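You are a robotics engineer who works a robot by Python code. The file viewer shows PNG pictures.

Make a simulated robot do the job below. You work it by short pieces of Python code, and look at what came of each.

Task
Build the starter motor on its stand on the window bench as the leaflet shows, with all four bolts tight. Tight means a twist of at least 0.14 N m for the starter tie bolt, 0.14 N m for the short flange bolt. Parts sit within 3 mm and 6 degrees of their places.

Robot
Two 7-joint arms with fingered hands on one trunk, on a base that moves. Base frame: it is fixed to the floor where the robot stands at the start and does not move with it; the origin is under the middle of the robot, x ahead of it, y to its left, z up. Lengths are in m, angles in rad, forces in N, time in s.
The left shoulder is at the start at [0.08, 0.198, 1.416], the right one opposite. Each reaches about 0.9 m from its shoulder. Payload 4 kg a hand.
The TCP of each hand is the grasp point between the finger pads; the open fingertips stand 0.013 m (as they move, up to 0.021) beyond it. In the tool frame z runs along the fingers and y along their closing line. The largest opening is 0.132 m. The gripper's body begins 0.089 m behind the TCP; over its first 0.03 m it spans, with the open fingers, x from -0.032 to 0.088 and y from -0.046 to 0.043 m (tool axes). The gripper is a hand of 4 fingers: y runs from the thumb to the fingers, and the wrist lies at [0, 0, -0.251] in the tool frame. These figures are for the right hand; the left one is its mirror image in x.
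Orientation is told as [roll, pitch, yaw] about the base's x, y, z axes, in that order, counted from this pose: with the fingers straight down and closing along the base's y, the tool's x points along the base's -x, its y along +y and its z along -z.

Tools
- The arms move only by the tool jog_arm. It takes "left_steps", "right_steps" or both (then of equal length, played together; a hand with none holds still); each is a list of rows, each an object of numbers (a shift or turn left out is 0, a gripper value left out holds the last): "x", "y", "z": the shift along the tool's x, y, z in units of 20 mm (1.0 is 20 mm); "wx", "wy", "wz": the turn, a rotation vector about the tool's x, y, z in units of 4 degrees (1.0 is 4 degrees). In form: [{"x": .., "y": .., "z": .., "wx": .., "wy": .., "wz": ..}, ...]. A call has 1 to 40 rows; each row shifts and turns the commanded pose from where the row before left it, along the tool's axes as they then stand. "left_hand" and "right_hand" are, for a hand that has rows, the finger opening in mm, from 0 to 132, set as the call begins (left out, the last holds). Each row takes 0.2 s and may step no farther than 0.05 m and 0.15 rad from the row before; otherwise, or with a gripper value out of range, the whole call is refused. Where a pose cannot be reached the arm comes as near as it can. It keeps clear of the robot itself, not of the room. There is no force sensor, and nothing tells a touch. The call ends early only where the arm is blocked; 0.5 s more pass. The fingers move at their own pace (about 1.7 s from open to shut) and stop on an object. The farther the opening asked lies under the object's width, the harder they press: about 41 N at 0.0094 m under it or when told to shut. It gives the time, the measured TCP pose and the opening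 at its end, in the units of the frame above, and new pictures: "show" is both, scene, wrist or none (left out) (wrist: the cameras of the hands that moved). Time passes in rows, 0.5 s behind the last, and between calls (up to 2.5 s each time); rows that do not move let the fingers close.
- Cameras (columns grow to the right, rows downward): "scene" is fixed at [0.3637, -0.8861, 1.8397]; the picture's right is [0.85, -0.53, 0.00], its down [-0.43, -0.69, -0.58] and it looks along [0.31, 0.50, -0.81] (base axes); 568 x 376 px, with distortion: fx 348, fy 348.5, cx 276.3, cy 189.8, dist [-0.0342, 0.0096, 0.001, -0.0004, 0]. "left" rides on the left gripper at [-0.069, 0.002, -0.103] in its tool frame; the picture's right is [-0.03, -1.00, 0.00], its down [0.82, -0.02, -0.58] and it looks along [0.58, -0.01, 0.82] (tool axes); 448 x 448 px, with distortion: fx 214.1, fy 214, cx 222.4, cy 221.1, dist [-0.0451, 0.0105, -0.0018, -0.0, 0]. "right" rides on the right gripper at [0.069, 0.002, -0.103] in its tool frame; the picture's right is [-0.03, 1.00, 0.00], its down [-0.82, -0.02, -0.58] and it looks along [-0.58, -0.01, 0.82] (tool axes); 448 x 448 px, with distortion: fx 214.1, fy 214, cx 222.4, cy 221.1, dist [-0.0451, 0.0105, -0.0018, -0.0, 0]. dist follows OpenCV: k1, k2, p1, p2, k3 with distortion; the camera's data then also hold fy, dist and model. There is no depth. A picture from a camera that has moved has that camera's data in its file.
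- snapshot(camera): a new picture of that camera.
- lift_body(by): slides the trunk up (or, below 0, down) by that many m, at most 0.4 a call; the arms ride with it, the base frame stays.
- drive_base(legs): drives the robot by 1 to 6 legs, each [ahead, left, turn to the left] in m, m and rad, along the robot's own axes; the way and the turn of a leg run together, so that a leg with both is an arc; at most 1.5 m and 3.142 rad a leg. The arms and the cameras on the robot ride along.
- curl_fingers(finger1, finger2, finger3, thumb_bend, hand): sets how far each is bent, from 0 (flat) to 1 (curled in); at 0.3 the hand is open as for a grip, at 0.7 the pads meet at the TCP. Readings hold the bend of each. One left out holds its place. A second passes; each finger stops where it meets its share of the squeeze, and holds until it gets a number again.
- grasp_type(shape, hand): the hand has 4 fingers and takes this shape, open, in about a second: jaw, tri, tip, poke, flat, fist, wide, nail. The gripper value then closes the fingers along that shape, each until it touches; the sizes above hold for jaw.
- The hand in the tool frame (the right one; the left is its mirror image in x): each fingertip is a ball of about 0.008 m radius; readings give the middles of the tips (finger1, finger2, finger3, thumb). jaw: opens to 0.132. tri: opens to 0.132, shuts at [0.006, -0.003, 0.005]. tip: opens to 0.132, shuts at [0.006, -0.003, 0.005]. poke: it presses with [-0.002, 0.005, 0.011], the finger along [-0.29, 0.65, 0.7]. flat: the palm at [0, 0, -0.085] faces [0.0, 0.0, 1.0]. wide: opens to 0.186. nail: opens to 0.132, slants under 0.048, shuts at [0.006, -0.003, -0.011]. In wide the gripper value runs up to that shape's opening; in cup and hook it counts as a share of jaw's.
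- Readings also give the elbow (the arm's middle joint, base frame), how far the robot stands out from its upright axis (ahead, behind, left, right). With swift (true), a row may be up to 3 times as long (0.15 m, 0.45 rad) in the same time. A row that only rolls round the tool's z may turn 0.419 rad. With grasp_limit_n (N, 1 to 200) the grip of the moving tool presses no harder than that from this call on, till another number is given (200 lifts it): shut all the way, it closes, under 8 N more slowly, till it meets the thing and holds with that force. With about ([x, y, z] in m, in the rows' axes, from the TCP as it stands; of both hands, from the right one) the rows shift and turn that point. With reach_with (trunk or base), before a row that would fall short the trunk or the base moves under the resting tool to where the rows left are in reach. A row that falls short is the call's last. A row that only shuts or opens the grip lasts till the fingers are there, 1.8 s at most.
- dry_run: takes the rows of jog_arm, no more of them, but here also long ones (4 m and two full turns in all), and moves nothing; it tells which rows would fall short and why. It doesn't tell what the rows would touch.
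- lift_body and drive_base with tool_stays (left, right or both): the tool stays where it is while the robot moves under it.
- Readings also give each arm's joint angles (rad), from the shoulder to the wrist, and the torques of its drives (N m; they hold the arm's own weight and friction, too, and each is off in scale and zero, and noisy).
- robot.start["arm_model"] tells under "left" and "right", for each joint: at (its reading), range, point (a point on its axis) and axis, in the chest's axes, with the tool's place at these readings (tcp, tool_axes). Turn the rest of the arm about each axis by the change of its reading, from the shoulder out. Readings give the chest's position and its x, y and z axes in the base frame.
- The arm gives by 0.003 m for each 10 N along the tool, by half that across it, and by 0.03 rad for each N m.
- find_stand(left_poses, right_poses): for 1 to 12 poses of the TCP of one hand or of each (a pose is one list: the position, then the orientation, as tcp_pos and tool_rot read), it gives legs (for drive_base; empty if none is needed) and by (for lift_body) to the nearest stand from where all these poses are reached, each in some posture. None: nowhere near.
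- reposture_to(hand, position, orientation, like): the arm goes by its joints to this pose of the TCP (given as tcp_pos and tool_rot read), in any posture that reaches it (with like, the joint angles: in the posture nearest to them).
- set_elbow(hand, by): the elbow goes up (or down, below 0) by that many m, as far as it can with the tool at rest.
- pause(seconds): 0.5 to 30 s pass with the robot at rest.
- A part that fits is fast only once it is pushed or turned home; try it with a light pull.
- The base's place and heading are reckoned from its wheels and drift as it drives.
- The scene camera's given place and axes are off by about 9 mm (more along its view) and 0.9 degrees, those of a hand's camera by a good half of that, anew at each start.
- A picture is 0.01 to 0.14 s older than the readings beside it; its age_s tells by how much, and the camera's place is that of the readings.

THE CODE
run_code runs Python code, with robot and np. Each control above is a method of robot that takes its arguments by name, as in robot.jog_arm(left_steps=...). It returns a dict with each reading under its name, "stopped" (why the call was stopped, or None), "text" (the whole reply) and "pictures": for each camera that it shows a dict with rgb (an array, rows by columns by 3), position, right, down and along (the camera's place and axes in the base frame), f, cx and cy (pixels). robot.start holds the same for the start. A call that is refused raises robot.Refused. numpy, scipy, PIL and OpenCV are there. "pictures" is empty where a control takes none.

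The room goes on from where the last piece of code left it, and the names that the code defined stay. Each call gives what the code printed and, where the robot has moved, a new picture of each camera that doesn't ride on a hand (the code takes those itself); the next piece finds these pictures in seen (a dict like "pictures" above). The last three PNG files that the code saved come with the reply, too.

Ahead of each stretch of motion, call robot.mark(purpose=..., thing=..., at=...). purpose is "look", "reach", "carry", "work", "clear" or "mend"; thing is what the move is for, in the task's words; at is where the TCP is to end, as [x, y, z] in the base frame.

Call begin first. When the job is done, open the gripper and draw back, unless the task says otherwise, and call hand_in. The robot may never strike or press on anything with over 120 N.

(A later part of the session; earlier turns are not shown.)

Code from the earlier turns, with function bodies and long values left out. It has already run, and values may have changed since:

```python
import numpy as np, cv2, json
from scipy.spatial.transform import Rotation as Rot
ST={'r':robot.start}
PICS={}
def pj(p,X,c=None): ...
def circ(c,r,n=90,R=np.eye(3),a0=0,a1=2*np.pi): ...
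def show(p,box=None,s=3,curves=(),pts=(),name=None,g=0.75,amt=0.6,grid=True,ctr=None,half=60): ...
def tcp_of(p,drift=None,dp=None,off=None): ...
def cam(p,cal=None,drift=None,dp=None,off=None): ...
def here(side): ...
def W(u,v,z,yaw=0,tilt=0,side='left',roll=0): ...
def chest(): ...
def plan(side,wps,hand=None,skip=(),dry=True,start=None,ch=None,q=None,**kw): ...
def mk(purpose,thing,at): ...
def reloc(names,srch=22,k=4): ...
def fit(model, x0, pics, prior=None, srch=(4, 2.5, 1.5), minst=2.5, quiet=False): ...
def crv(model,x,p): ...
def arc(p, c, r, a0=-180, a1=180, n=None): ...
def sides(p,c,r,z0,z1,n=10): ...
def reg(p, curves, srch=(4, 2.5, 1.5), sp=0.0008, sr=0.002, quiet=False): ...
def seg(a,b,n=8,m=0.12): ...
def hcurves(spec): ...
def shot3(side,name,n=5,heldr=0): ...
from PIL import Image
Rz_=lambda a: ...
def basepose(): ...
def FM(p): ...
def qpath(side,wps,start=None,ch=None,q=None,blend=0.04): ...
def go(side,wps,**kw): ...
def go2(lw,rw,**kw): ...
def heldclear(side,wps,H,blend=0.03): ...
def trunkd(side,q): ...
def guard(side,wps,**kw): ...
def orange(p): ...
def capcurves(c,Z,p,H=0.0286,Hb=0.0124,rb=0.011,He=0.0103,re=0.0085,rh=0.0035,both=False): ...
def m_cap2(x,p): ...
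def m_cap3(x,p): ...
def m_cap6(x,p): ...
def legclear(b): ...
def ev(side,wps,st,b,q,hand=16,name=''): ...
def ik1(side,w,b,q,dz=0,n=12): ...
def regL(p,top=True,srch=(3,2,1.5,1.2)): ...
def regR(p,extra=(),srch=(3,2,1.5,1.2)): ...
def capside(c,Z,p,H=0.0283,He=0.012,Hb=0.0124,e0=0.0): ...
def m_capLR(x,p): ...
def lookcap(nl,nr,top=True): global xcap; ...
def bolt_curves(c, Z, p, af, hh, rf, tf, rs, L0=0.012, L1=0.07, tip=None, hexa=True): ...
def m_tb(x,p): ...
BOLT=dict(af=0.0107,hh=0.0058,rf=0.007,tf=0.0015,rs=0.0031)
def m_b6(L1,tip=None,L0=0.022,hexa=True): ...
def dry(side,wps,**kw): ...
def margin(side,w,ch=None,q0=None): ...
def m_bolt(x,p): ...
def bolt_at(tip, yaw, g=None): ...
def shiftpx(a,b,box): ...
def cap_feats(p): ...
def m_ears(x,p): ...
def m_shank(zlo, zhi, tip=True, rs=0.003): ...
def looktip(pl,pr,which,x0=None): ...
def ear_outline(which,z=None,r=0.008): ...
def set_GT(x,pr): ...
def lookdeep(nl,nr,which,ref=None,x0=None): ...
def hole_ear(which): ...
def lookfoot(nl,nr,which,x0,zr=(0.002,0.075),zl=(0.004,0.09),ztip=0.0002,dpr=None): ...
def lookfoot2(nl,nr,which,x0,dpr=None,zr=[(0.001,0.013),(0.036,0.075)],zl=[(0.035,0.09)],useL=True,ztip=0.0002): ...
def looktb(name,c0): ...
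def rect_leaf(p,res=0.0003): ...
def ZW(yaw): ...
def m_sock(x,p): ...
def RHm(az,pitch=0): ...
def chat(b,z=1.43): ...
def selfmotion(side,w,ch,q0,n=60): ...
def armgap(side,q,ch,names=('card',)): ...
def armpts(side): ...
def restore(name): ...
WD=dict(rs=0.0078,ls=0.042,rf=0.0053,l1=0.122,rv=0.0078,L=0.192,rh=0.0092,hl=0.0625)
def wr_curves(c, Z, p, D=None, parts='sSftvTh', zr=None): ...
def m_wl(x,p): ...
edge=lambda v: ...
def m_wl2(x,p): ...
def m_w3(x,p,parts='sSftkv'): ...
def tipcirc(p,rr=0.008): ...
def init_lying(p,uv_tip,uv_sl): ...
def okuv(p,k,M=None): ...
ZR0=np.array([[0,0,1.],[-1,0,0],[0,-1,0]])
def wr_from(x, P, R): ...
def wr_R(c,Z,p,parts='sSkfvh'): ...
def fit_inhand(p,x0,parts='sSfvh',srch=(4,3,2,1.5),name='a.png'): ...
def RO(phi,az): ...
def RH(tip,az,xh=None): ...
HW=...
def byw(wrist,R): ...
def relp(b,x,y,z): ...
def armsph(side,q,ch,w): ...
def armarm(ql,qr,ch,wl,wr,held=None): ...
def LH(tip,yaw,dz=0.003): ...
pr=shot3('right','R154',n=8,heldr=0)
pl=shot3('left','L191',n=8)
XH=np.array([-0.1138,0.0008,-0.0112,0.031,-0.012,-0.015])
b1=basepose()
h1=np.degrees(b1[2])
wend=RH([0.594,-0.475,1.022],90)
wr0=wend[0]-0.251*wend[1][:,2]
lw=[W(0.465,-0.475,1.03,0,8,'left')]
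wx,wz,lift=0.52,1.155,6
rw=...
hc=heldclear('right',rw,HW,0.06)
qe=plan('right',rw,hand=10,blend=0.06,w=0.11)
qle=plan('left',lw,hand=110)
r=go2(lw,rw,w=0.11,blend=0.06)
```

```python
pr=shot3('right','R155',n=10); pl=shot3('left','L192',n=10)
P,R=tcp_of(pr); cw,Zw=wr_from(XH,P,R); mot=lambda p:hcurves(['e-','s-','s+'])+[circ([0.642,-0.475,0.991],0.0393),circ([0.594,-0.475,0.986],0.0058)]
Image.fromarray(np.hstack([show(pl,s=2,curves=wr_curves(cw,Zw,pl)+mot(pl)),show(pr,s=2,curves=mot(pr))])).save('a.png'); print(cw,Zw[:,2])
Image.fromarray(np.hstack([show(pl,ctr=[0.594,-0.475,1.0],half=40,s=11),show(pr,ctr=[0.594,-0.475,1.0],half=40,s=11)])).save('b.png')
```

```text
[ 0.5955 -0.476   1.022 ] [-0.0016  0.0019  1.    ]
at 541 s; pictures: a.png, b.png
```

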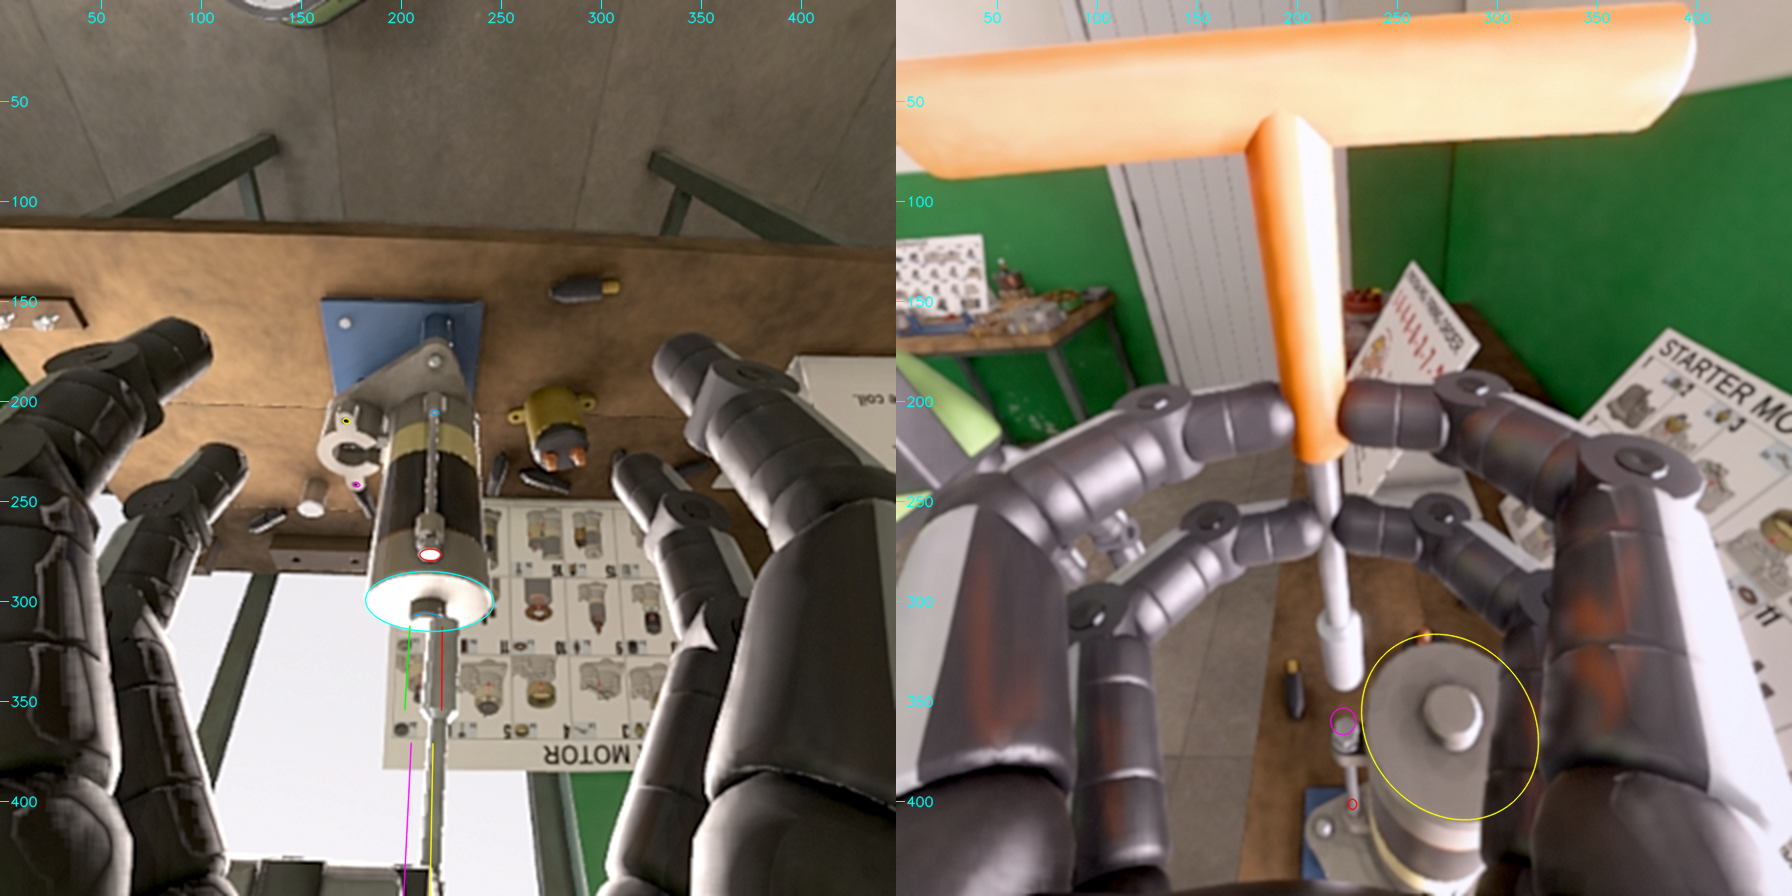

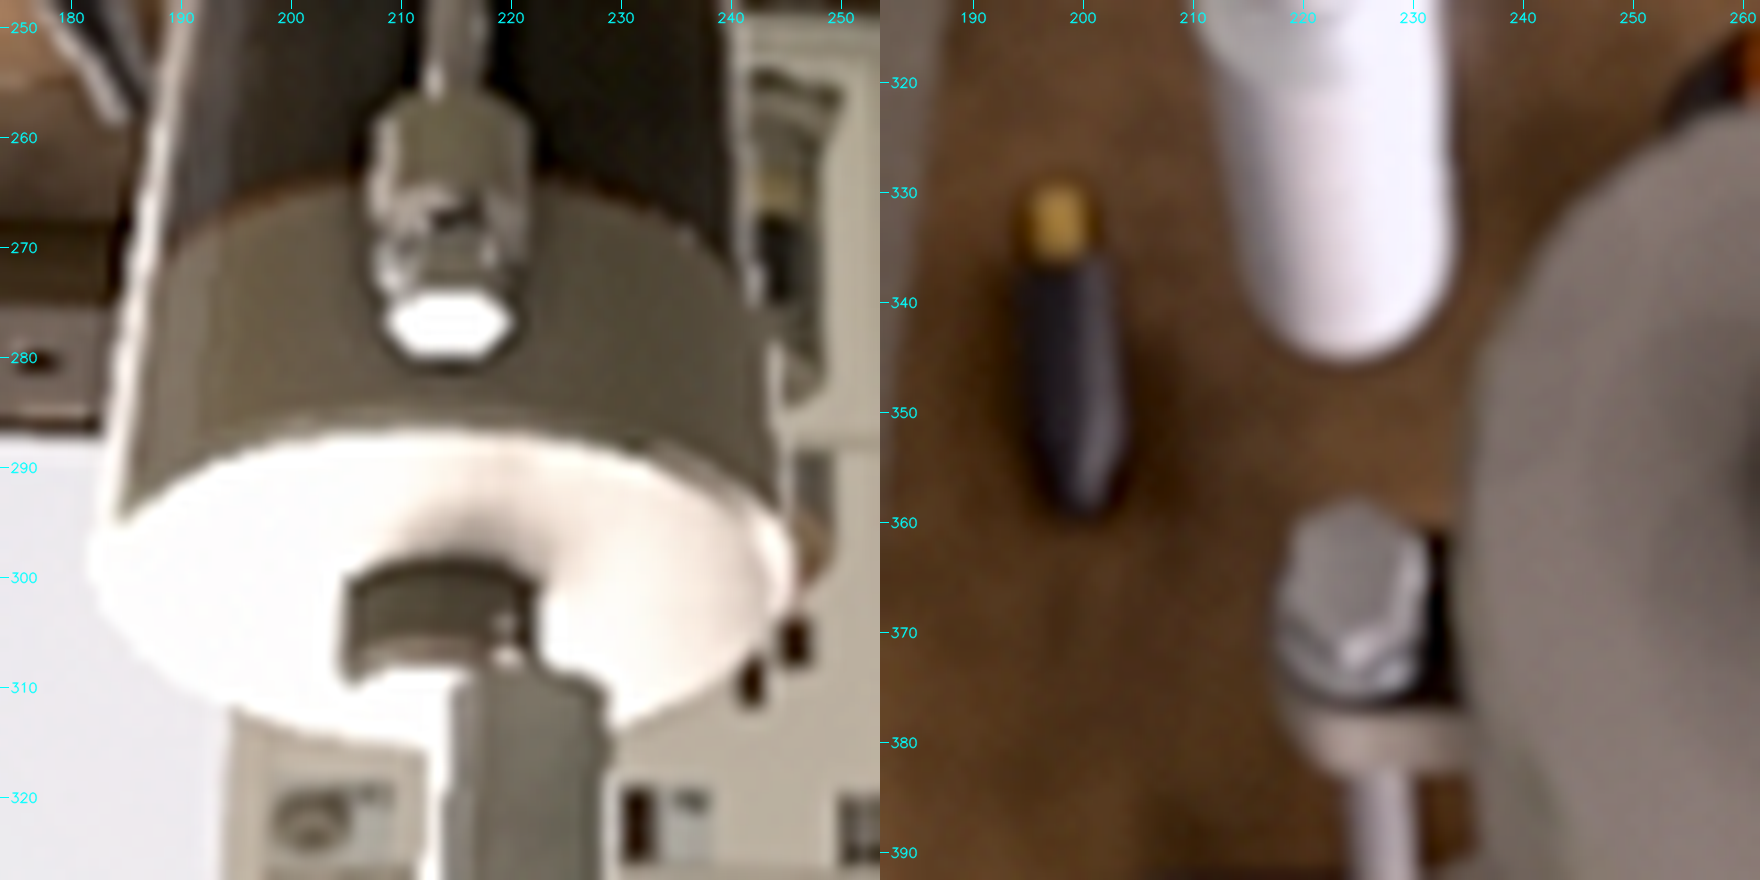

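```python
Image.fromarray(np.hstack([show(PICS[n],box=(160,170,280,360),s=5,g=0.75) for n in ('R152','R154','R155')])).save('a.png')
def motor_feats(p,head=True):
    cs=[arc(p,[0.642,-0.475,1.005],0.0108,110,250,10)]+sides(p,[0.642,-0.475,0],0.0393,0.966,0.987,6)+[arc(p,[0.642,-0.475,0.9895],0.0393,115,245,16)]+hcurves(['e-'])*0
    return cs
```

```text
at 541 s; pictures: a.png
```

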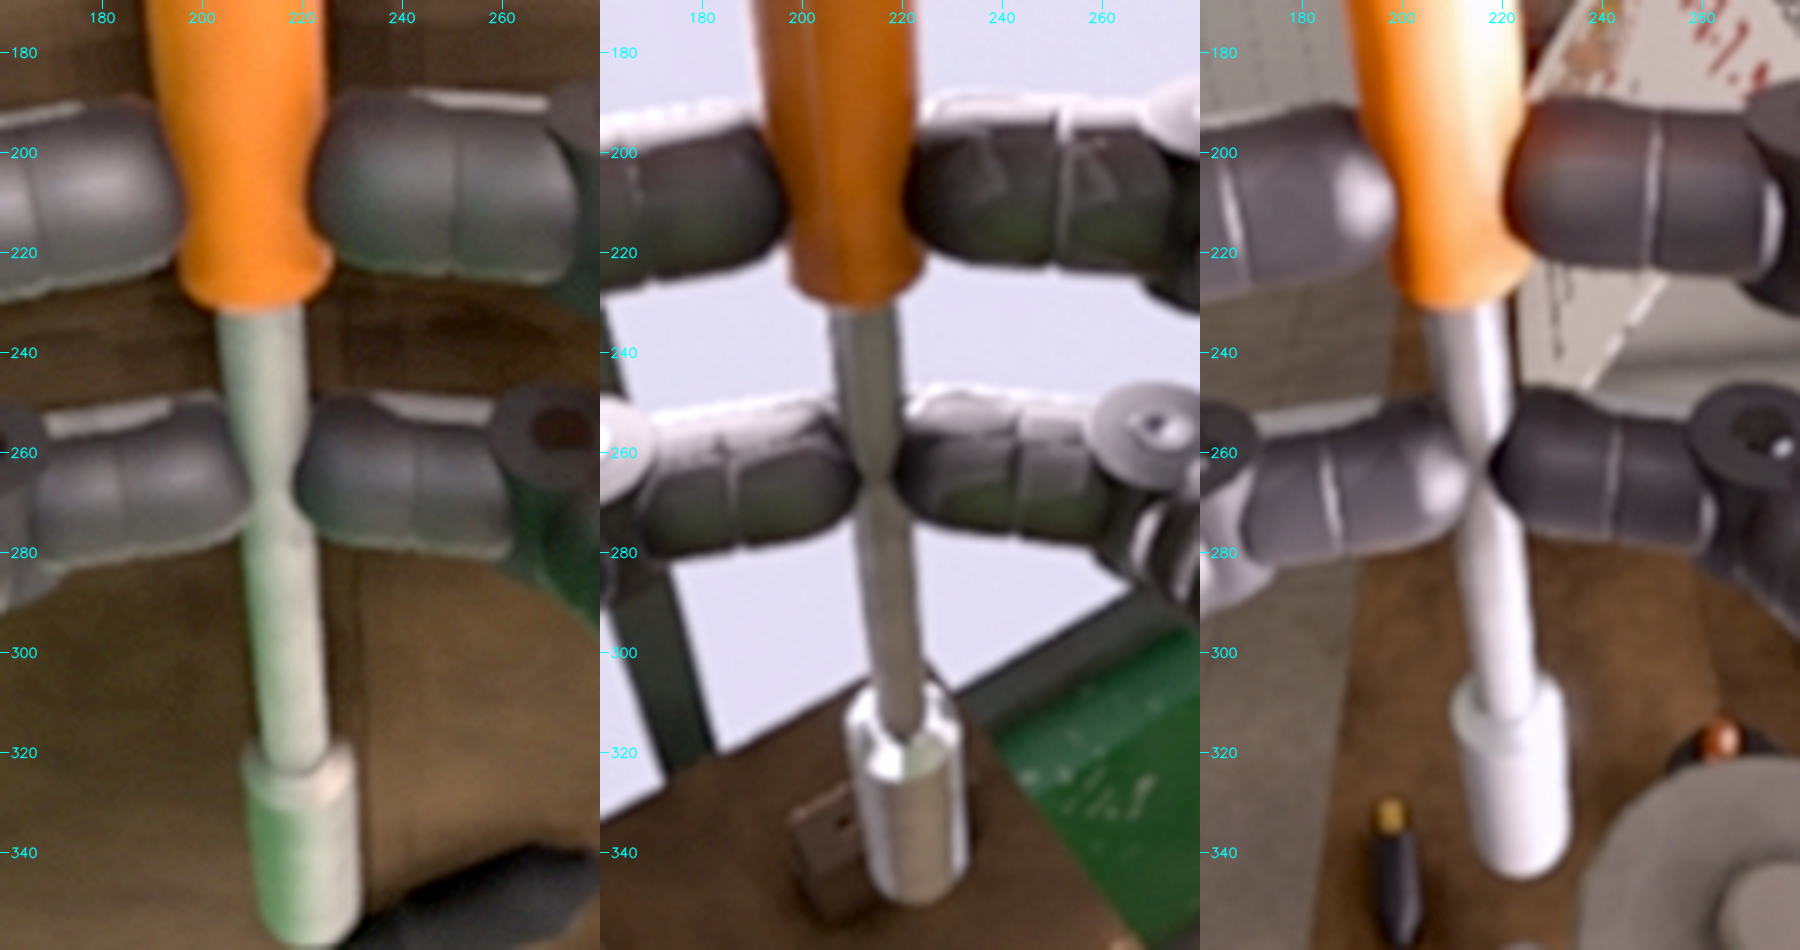

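```python
print(BOLT)
HEAD={'near':np.array([0.5937,-0.475,0.986,np.radians(90)]),'far':np.array([0.6895,-0.475,0.986,0.])}
def hexv(h,z=0,af=0.0098): return [np.array([h[0]+af/np.sqrt(3)*np.cos(a),h[1]+af/np.sqrt(3)*np.sin(a),h[2]+z]) for a in h[3]+np.radians(60*np.arange(7))]
def hexc(h,af=0.0098,n=4): V=hexv(h,0,af); return [seg(V[i],V[i+1],n,0.2) for i in range(6)]
def fit_hex(ps,h0,af=0.0098):
    # shift of each picture + common angle
    out=[]
    for p in ps:
        x=fit(lambda x,p:hexc([x[0],x[1],h0[2],x[2]],x[3]),[h0[0],h0[1],h0[3],af],[p],prior=[0.003,0.003,0.2,0.001],srch=(3,2,1.5,1.2)); out.append(x); print(p['name'],'angle',np.degrees(x[2]).round(1))
    return out
pr['dp']=np.array([-0.0008,0.0045,0,0,0,0]); 
xs=fit_hex([pl,pr],HEAD['near'])
Image.fromarray(np.hstack([show(p,ctr=[0.594,-0.475,0.986],half=15,s=28,curves=hexc([x[0],x[1],0.986,x[2]],x[3])) for p,x in zip((pl,pr),xs)])).save('a.png')
```

```text
{'af': 0.0107, 'hh': 0.0058, 'rf': 0.007, 'tf': 0.0015, 'rs': 0.0031}
fit [ 593.9 -475.5 1543.1   10.7] +- [  0.34   0.29 124.75   0.4 ] rms px 0.14 n 24
L192 angle 88.4
fit [ 595.2 -474.8 1454.3   11. ] +- [ 0.2   0.23 94.04  0.29] rms px 0.28 n 24
R155 angle 83.3
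at 541 s; pictures: a.png
```

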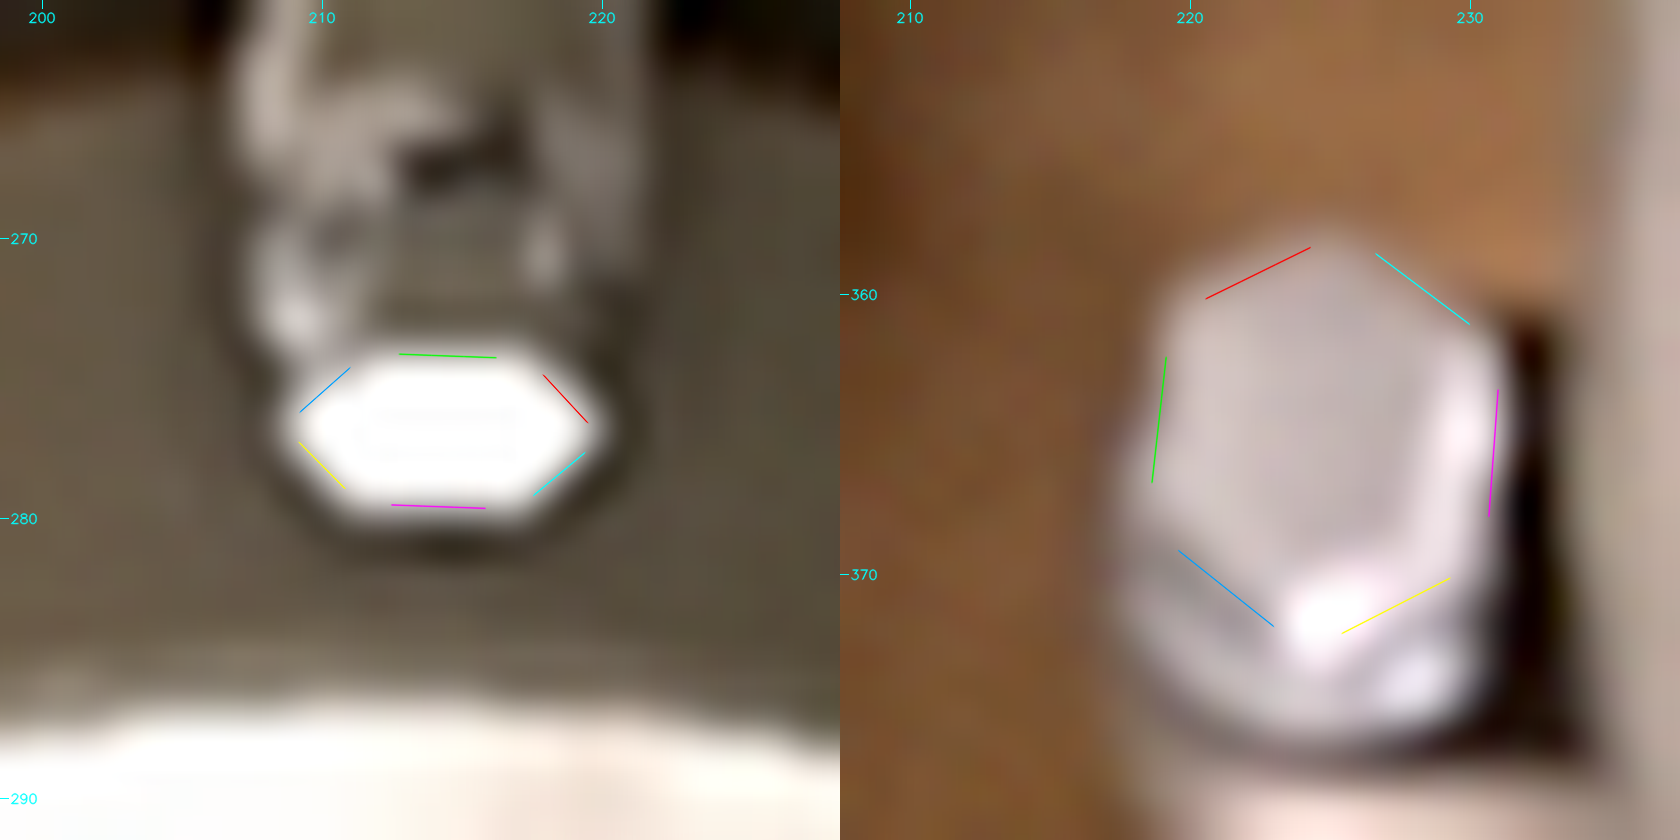

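```python
def hexview(p,h,res=0.00005,half=0.009,g=0.7):
    gr=np.arange(-half,half,res); A_,B_=np.meshgrid(gr,-gr); X=np.dstack([h[0]+A_,h[1]+B_,np.full_like(A_,h[2])]); uv=pj(p,X.reshape(-1,3)).reshape(*A_.shape,2).astype(np.float32)
    im=cv2.remap(p['rgb'].astype(np.float32),uv[...,0],uv[...,1],cv2.INTER_CUBIC); lo,hi=np.percentile(im,(1,99.5)); im=(np.clip((im-lo)/(hi-lo),0,1)**g*255).astype(np.uint8)
    cv2.putText(im,p['name'],(5,18),0,0.6,(0,255,255),1); return im
rowsN=[hexview(PICS[n],HEAD['near']) for n in ('L183','L184','L191','L192','R155')]
rowsF=[hexview(PICS[n],HEAD['far']) for n in ('L183','L184','R131','R132','R139')]
Image.fromarray(np.vstack([np.hstack(rowsN),np.hstack(rowsF)])).save('a.png')
show(PICS['R139'],box=(195,380,235,430),s=20,name='b.png');
```

```text
b.png R139 box (195, 380, 235, 430) s 20
at 541 s; pictures: a.png, b.png
```

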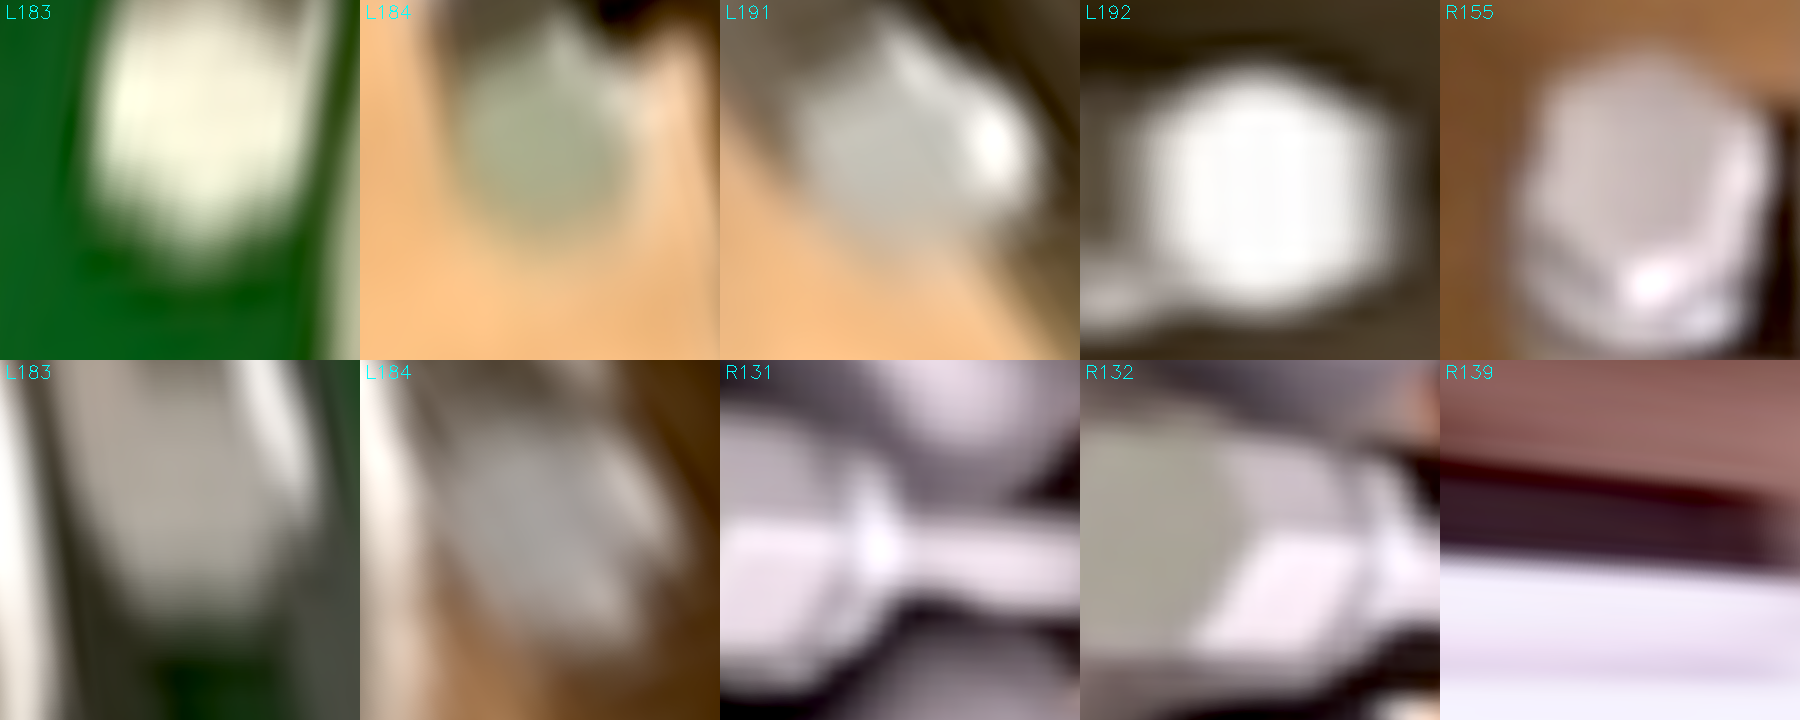

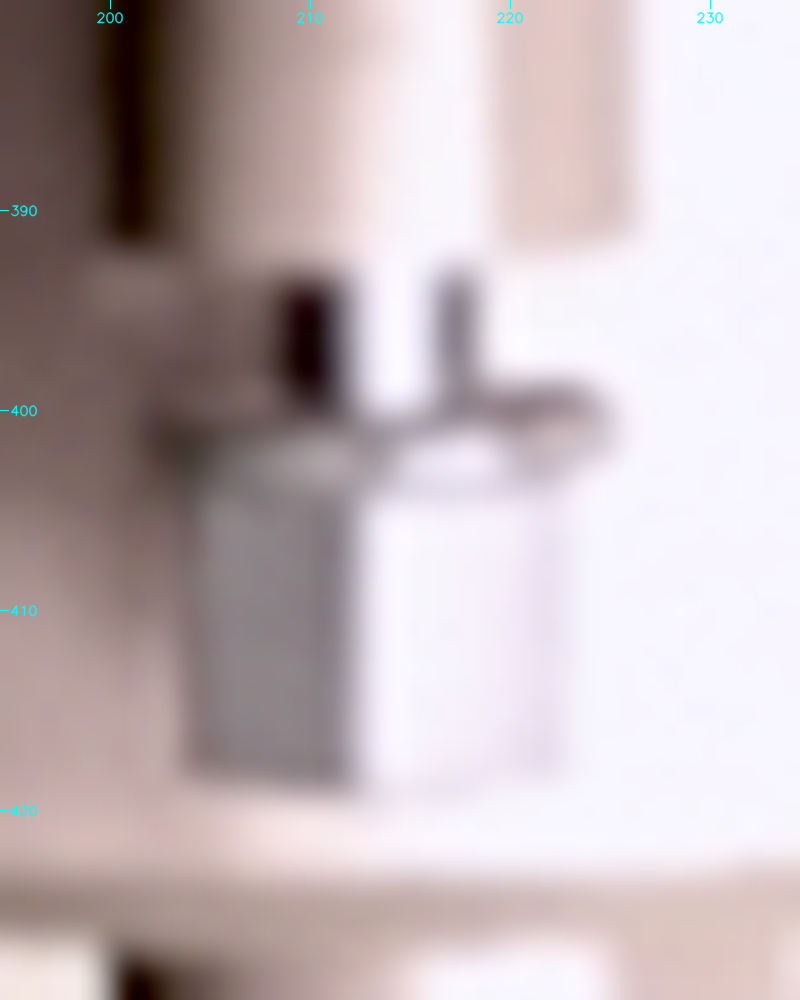

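```python
HEAD['near'][3]=np.radians(89); HEAD['far'][3]=np.radians(2.5)
def reg_hex(p,h,which=range(6),extra=(),srch=(3,2,1.5,1.2),sp=None):
    H=hexc(h,0.0106); reg(p,[H[i] for i in which]+list(extra),srch=srch,sp=np.array([0.003,0.003,0.0005]) if sp is None else sp,sr=0.0003)
def wr_pose(x): # tip (3), lean du/dz, dv/dz, handle angle
    ax=np.array([x[3],x[4],1.]); ax/=np.linalg.norm(ax); return np.array(x[:3]),Rot.from_rotvec(np.cross([0,0,1],ax)).as_matrix()@Rz_(x[5])
def wr_x(c,Z): 
    a=Z[:,2]; return np.r_[c,a[0]/a[2],a[1]/a[2],np.arctan2(Z[1,0],Z[0,0])]
def m_wrench(partsL='sSf',partsR='sSfvht',zl=[(0.05,0.085)]):
    def m(x,p):
        c,Z=wr_pose(x)
        if p['side']=='right': return wr_R(c,Z,p,partsR)
        return [okuv(p,k,FM(p)) for k in wr_curves(c,Z,p,WD,partsL,zr=zl)]
    return m
def set_XH(x,p):
    c,Z=wr_pose(x); P,R=tcp_of(p); return np.r_[R.T@(c-P),Rot.from_matrix(R.T@Z@ZR0.T).as_rotvec()]
def pairs(xh):
    c=Rot.from_rotvec(xh[3:]).as_matrix()@ZR0[:,2]; return [((xh[:3]+c*(k-xh[0])/c[0])[1:]*1000).round(1).tolist() for k in (-0.018,0.018)]
reg_hex(pl,HEAD['near']); reg_hex(pr,HEAD['near'])
P,R=tcp_of(pr); x0=wr_x(*wr_from(XH+[0,0.001,0.004,0,0.03,0],P,R)); m=m_wrench()
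xW=fit(m,x0,[pl,pr],prior=[0.004,0.004,0.003,0.05,0.05,0.05],srch=(5,3,2,1.5))
XH=set_XH(xW,pr); print('tip-head',((xW[:3]-HEAD['near'][:3])*1000).round(2),'lean',np.degrees(xW[3:5]).round(2),'handle',np.degrees(xW[5]).round(1),'pairs',pairs(XH),XH)
Image.fromarray(np.hstack([show(pl,box=(150,248,290,448),s=5,curves=crv(m,xW,pl)+hexc(HEAD['near'],0.0106)),show(pr,box=(0,0,400,400),s=3,curves=crv(m,xW,pr))[:1000]])).save('a.png')
```

```text
reg L192 [-0.2  0.5 -0.   0.   0.   0. ] rms px 0.14 24
reg R155 [-2.1  3.9  0.   0.   0.  -0. ] rms px 0.32 24
fit [  594.6  -465.8  1021.9    -8.3   -42.9 -3143.7] +- [ 0.12  0.16  0.04  0.83  2.24 10.85] rms px 0.38 n 119
tip-head [ 0.86  9.19 35.86] lean [-0.48 -2.46] handle -180.1 pairs [[-0.5, -8.3], [-1.3, -9.4]] [-0.1141  0.0016 -0.0051  0.0007  0.0329 -0.0218]
at 541 s; pictures: a.png
```

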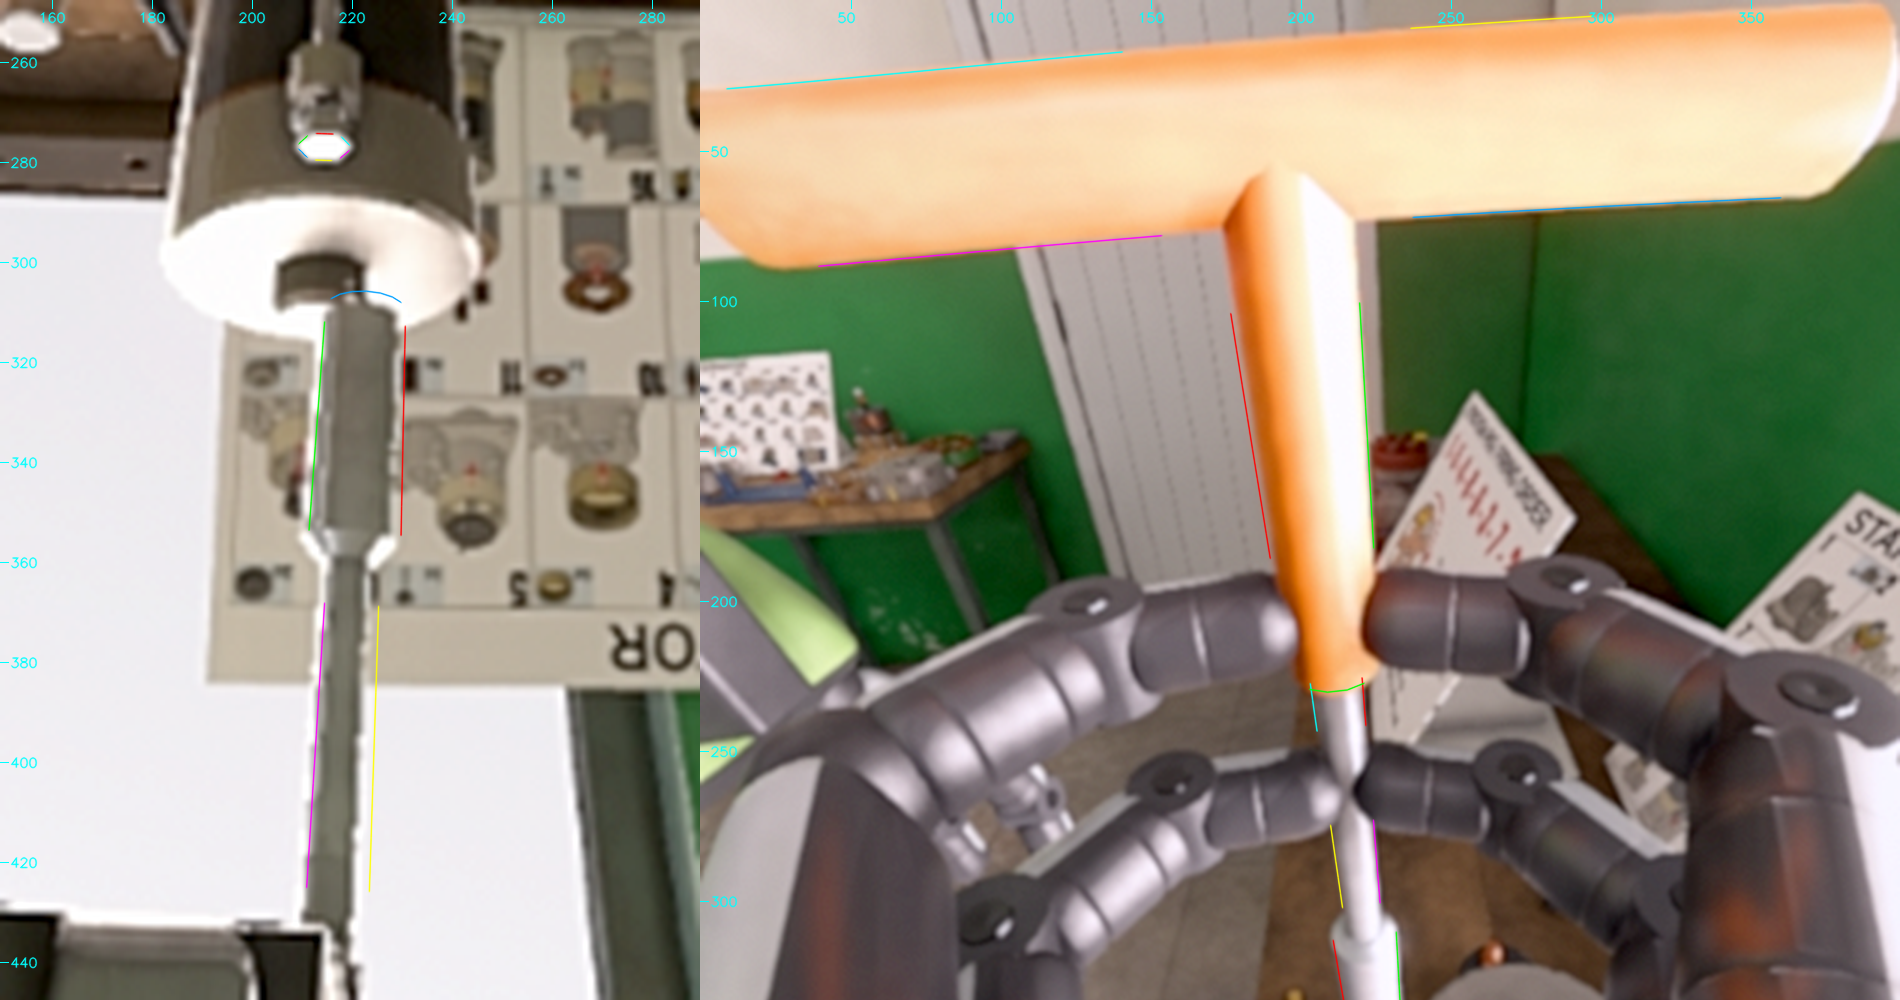

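```python
def fit_wrench(pl,pr,x0,H,mk_=None,srch=(4,3,2,1.5),prior=[0.003,0.003,0.003,0.03,0.03,0.05,0.003]):
    m0=mk_ or m_wrench(); d=H[:3]-cam(pr)[0]; d/=np.linalg.norm(d)
    def m(x,p):
        y=np.array(x[:6])
        if p['side']=='right': y[:3]-=x[6]*d
        return m0(y,p)
    x=fit(m,np.r_[x0,0],[pl,pr],prior=prior,srch=srch); pr['dp'][:3]+=x[6]*d; x=x[:6]; xh=set_XH(x,pr)
    print('tip-head',((x[:3]-H[:3])*1000).round(2),'lean',np.degrees(x[3:5]).round(2),'handle',(np.degrees(x[5])%180).round(1),'pairs',pairs(xh),'tipx',round(xh[0]*1000,1),'dp',(pr['dp'][:3]*1000).round(1))
    return x,xh,m0
x0=xW+[0,-0.0013,0.0027,0,0,0]; d=HEAD['near'][:3]-cam(pr)[0]; d/=np.linalg.norm(d); pr['dp'][:3]-=0.003*d
xW,XH,m=fit_wrench(pl,pr,x0,HEAD['near'],srch=(2,1.5,1.5))
Image.fromarray(np.hstack([show(pl,box=(170,260,270,448),s=5,curves=crv(m,xW,pl)+hexc(HEAD['near'],0.0106)),show(pr,box=(170,200,270,388),s=5,curves=crv(m,xW,pr)+hexc(HEAD['near'],0.0106))])).save('a.png')
wn=RH(HEAD['near'][:3]+[0,0,0.008],119+np.degrees(np.pi-xW[5]%(2*np.pi))*0,XH); c_,Z_=wr_from(XH,*wn); print('handle then',np.degrees(wr_x(c_,Z_)[5])%180)
qe=plan('right',[wn],hand=10); heldclear('right',[wn],HW); print(margin('right',wn,q0=qe),guard('right',[wn]),armarm(np.array(ST['r']['left_joint angles']),qe,chest(),0.11,0.01,HW))
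```

```text
fit [  594.5  -466.4  1024.1    -8.1   -42.3 -3142.9     0.6] +- [ 0.11  0.19  0.31  0.83  2.32 10.06  0.33] rms px 0.4 n 123
tip-head [ 0.79  8.62 38.12] lean [-0.46 -2.42] handle 179.9 pairs [[-0.5, -7.9], [-1.3, -9.1]] tipx -114.0 dp [-2.1  3.   2.3]
handle then 29.09053865919259
right 6 rows; every row is in reach | close: {} of 7 | ik 0.0 [ 0.14  0.14  0.8   0.49  2.31 -2.24  0.67]
held clear {'motor': (0.0, 6), 'comm': (0.027, 6), 'ear1b': (-0.008, 6), 'bolt1': (-0.003, 6)}
(np.float64(0.545), array([ 0.14,  0.15,  0.72,  0.58,  2.32, -2.24,  0.7 ]), np.float64(0.0)) 0.104 0.062
at 541 s; pictures: scene, a.png
```

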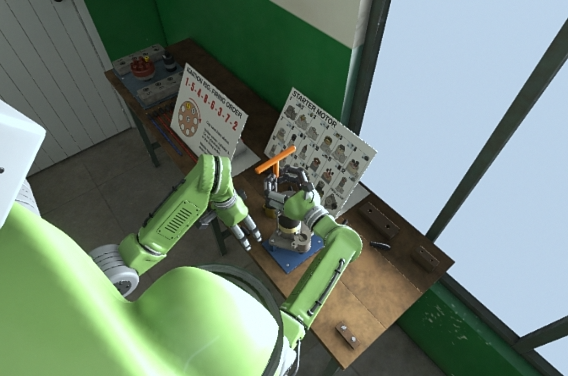

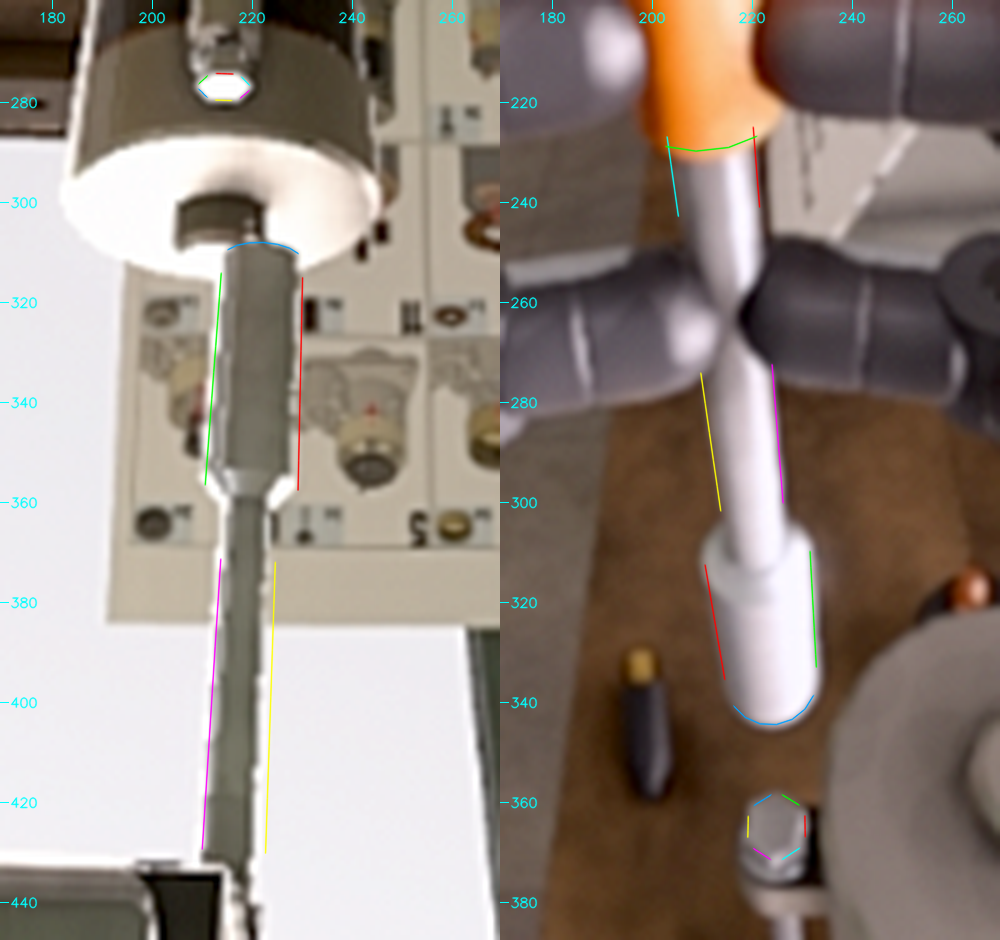

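```python
print(here('right')[0],tcp_of(pr)[0])
wn=RH(HEAD['near'][:3]+[-0.001,0,0.010],119,XH)
r=go('right',[wn],v=0.01,w=0.1,grasp_limit_n=12); print(r['right_fingertips'])
```

```text
[ 0.5945 -0.4627  1.1382] [ 0.5945 -0.4627  1.1382]
right 8 rows; at [ 0.5916 -0.4685  1.1075] err mm [ 2.2 -1.4 -2.3] deg [ 0.03 -0.01  0.2 ] grip 0.0067 q [0.136, 0.145, 0.794, 0.496, 2.311, -2.244, 0.677] t 543.2
[[0.0178, 0.0107, -0.012], [-0.0179, 0.0082, -0.0102], [-0.0185, -0.0105, -0.011], [0.0174, -0.0139, -0.0115]]
at 543 s; pictures: scene
```

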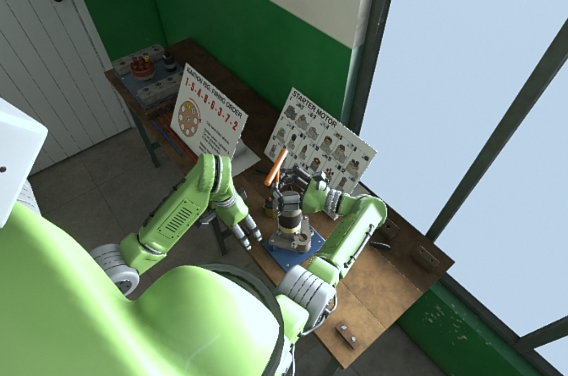

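```python
pr=shot3('right','R156',n=10); pl=shot3('left','L193',n=10); pl['dp']=PICS['L192']['dp'].copy()
P,R=tcp_of(pr); x0=wr_x(*wr_from(XH,P,R)); print(x0)
Image.fromarray(np.hstack([show(pl,ctr=[0.594,-0.475,0.995],half=35,s=13,curves=hexc(HEAD['near'],0.0106)),show(pr,ctr=[0.594,-0.475,0.995],half=35,s=13,curves=hexc(HEAD['near'],0.0106)+crv(m,x0,pr))])).save('b.png')
Image.fromarray(np.hstack([show(PICS[n],box=(160,170,280,360),s=5,g=0.75) for n in ('R155','R156')])).save('a.png')
```

```text
[ 0.5949 -0.4764  0.9937 -0.0002 -0.0005 -2.6303]
at 543 s; pictures: b.png, a.png
```

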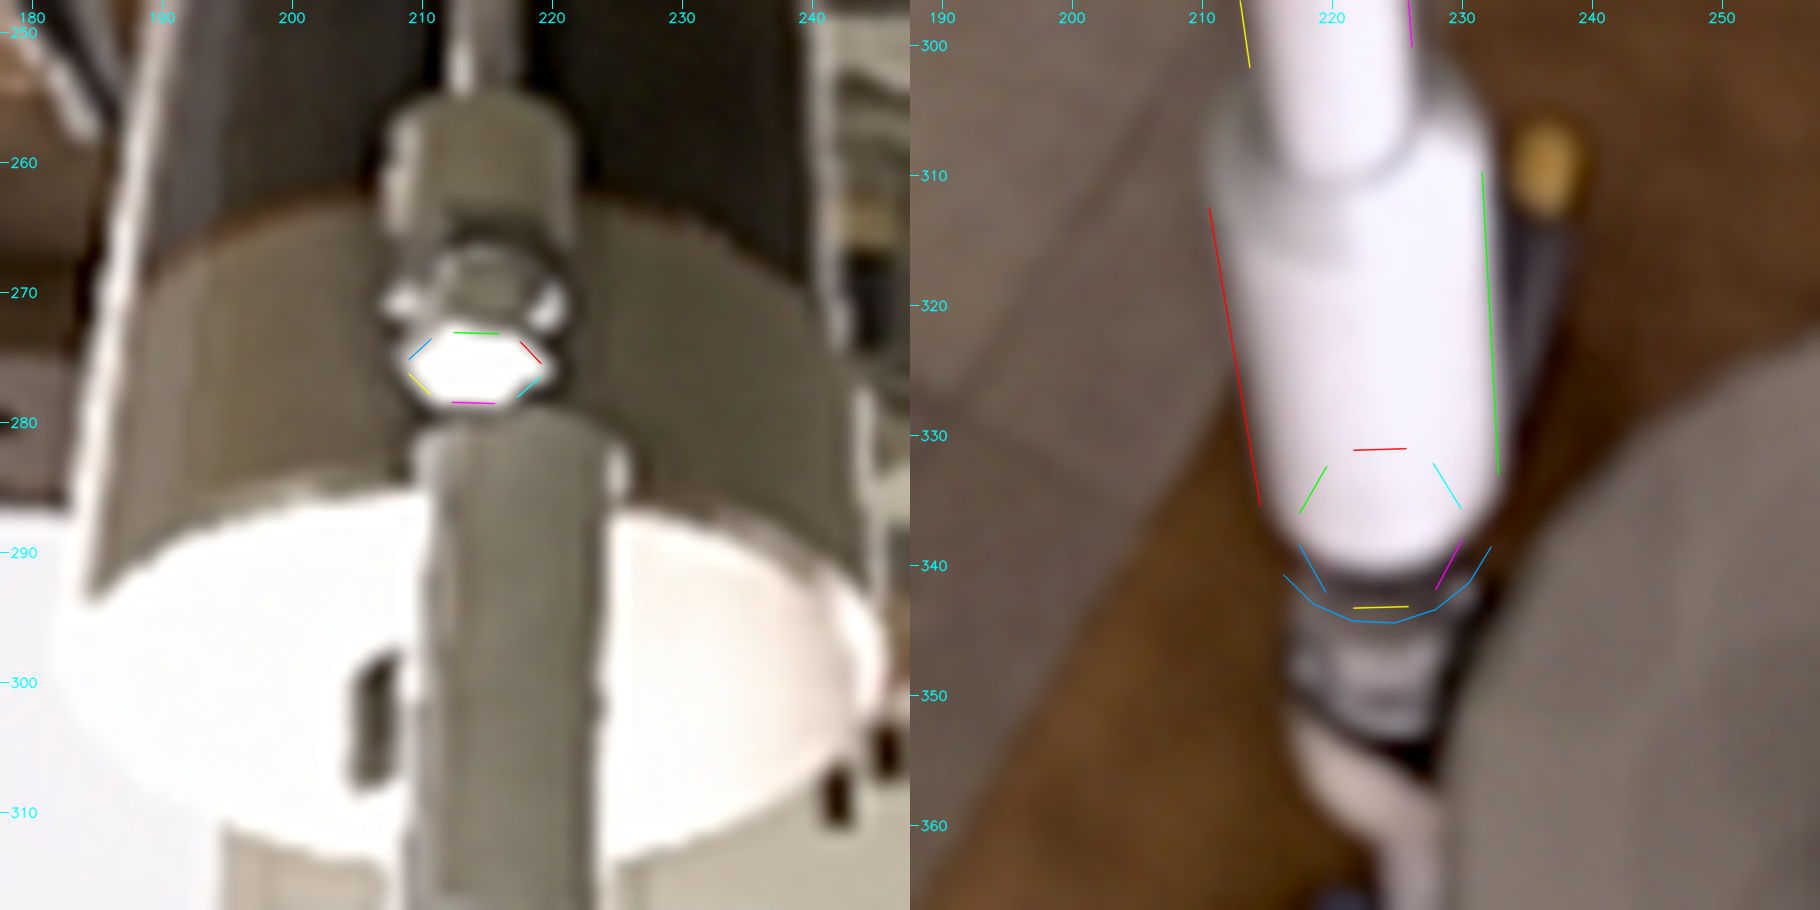

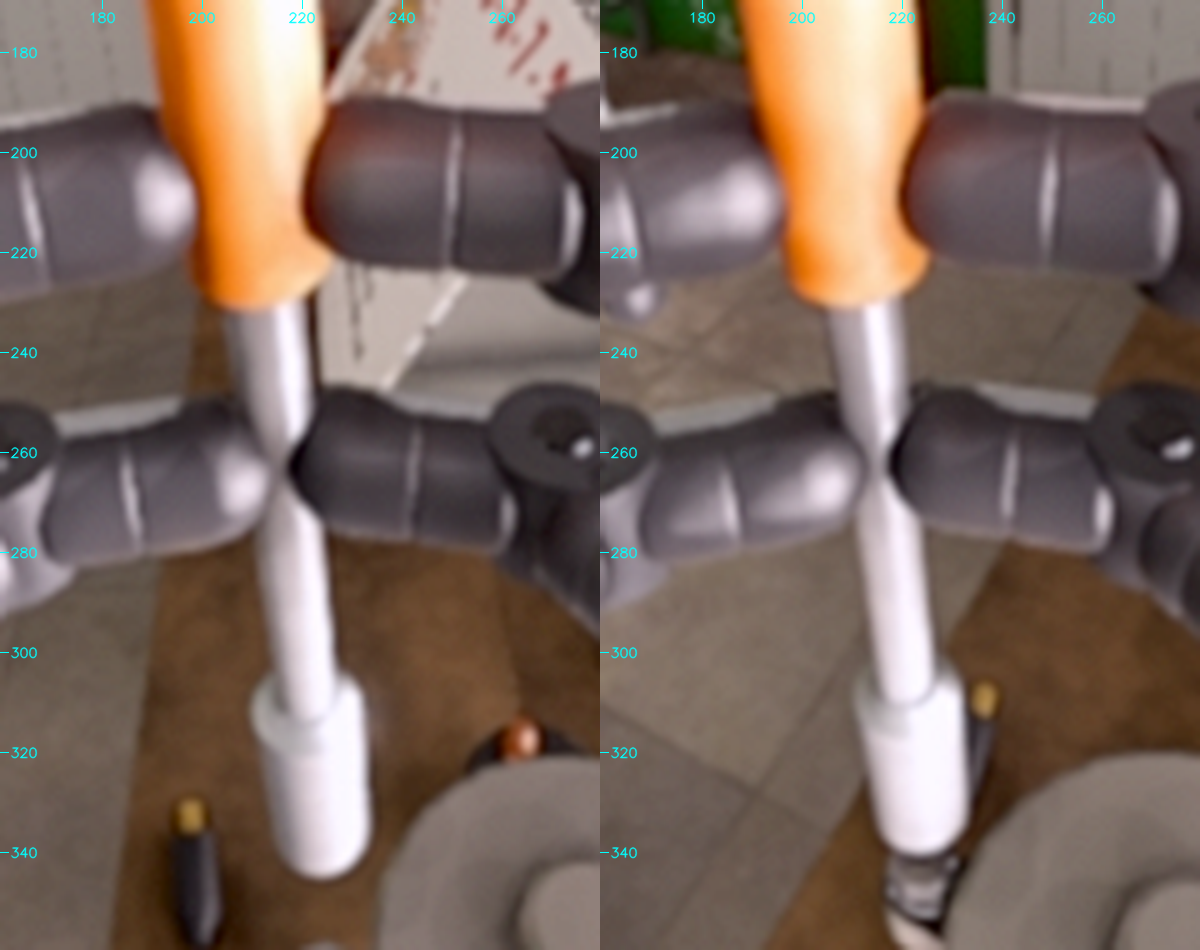

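```python
def cap_cv(x,p,M=None):
    u,v,z,rr,zb,rb=x; cs=[arc(p,[u,v,z],rr,75,285,50),arc(p,[u,v,zb],rb,-180,180,20)]
    return [okuv(p,k,FM(p)) for k in cs]
p5=PICS['R155']
CAPX=fit(cap_cv,[0.642,-0.475,0.99,0.0388,1.004,0.0108],[p5,PICS['L192']],prior=[0.002,0.002,0.002,0.001,0.002,0.001],srch=(3,2,1.5))
pr['dp']=p5['dp'].copy(); reg(pr,cap_cv(CAPX,pr),srch=(4,3,2,1.5),sp=np.array([0.004,0.004,0.002]),sr=0.0005)
reg_hex(pl,HEAD['near'])
P,R=tcp_of(pr); x0=wr_x(*wr_from(XH+[0,0,0.004,0,0.03,0],P,R))
xW,XH,m=fit_wrench(pl,pr,x0,HEAD['near'],srch=(3,2,1.5,1.5))
Image.fromarray(np.hstack([show(pl,box=(170,250,270,400),s=6,curves=crv(m,xW,pl)+hexc(HEAD['near'],0.0106)),show(pr,box=(190,270,340,420),s=6,curves=crv(m,xW,pr)+hexc(HEAD['near'],0.0106)+crv(cap_cv,CAPX,pr))])).save('a.png')
```

```text
fit [ 641.9 -475.5  990.8   39.4 1003.8   11.4] +- [0.24 0.16 0.31 0.23 0.33 0.21] rms px 0.34 n 108
reg R156 [-2.2  3.3  0.6  0.   0.   0. ] rms px 0.3 39
reg L193 [ 0.   0.7 -0.   0.   0.   0. ] rms px 0.17 24
fit [  591.8  -470.2   995.7     7.2   -20.2 -2669.9    -1.5] +- [ 0.16  0.18  0.37  1.32  2.13 12.14  0.4 ] rms px 0.45 n 129
tip-head [-1.85  4.84  9.67] lean [ 0.41 -1.15] handle 27.0 pairs [[-0.6, -6.4], [-1.5, -8.3]] tipx -113.9 dp [-1.9  2.8  2. ]
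at 543 s; pictures: a.png
```

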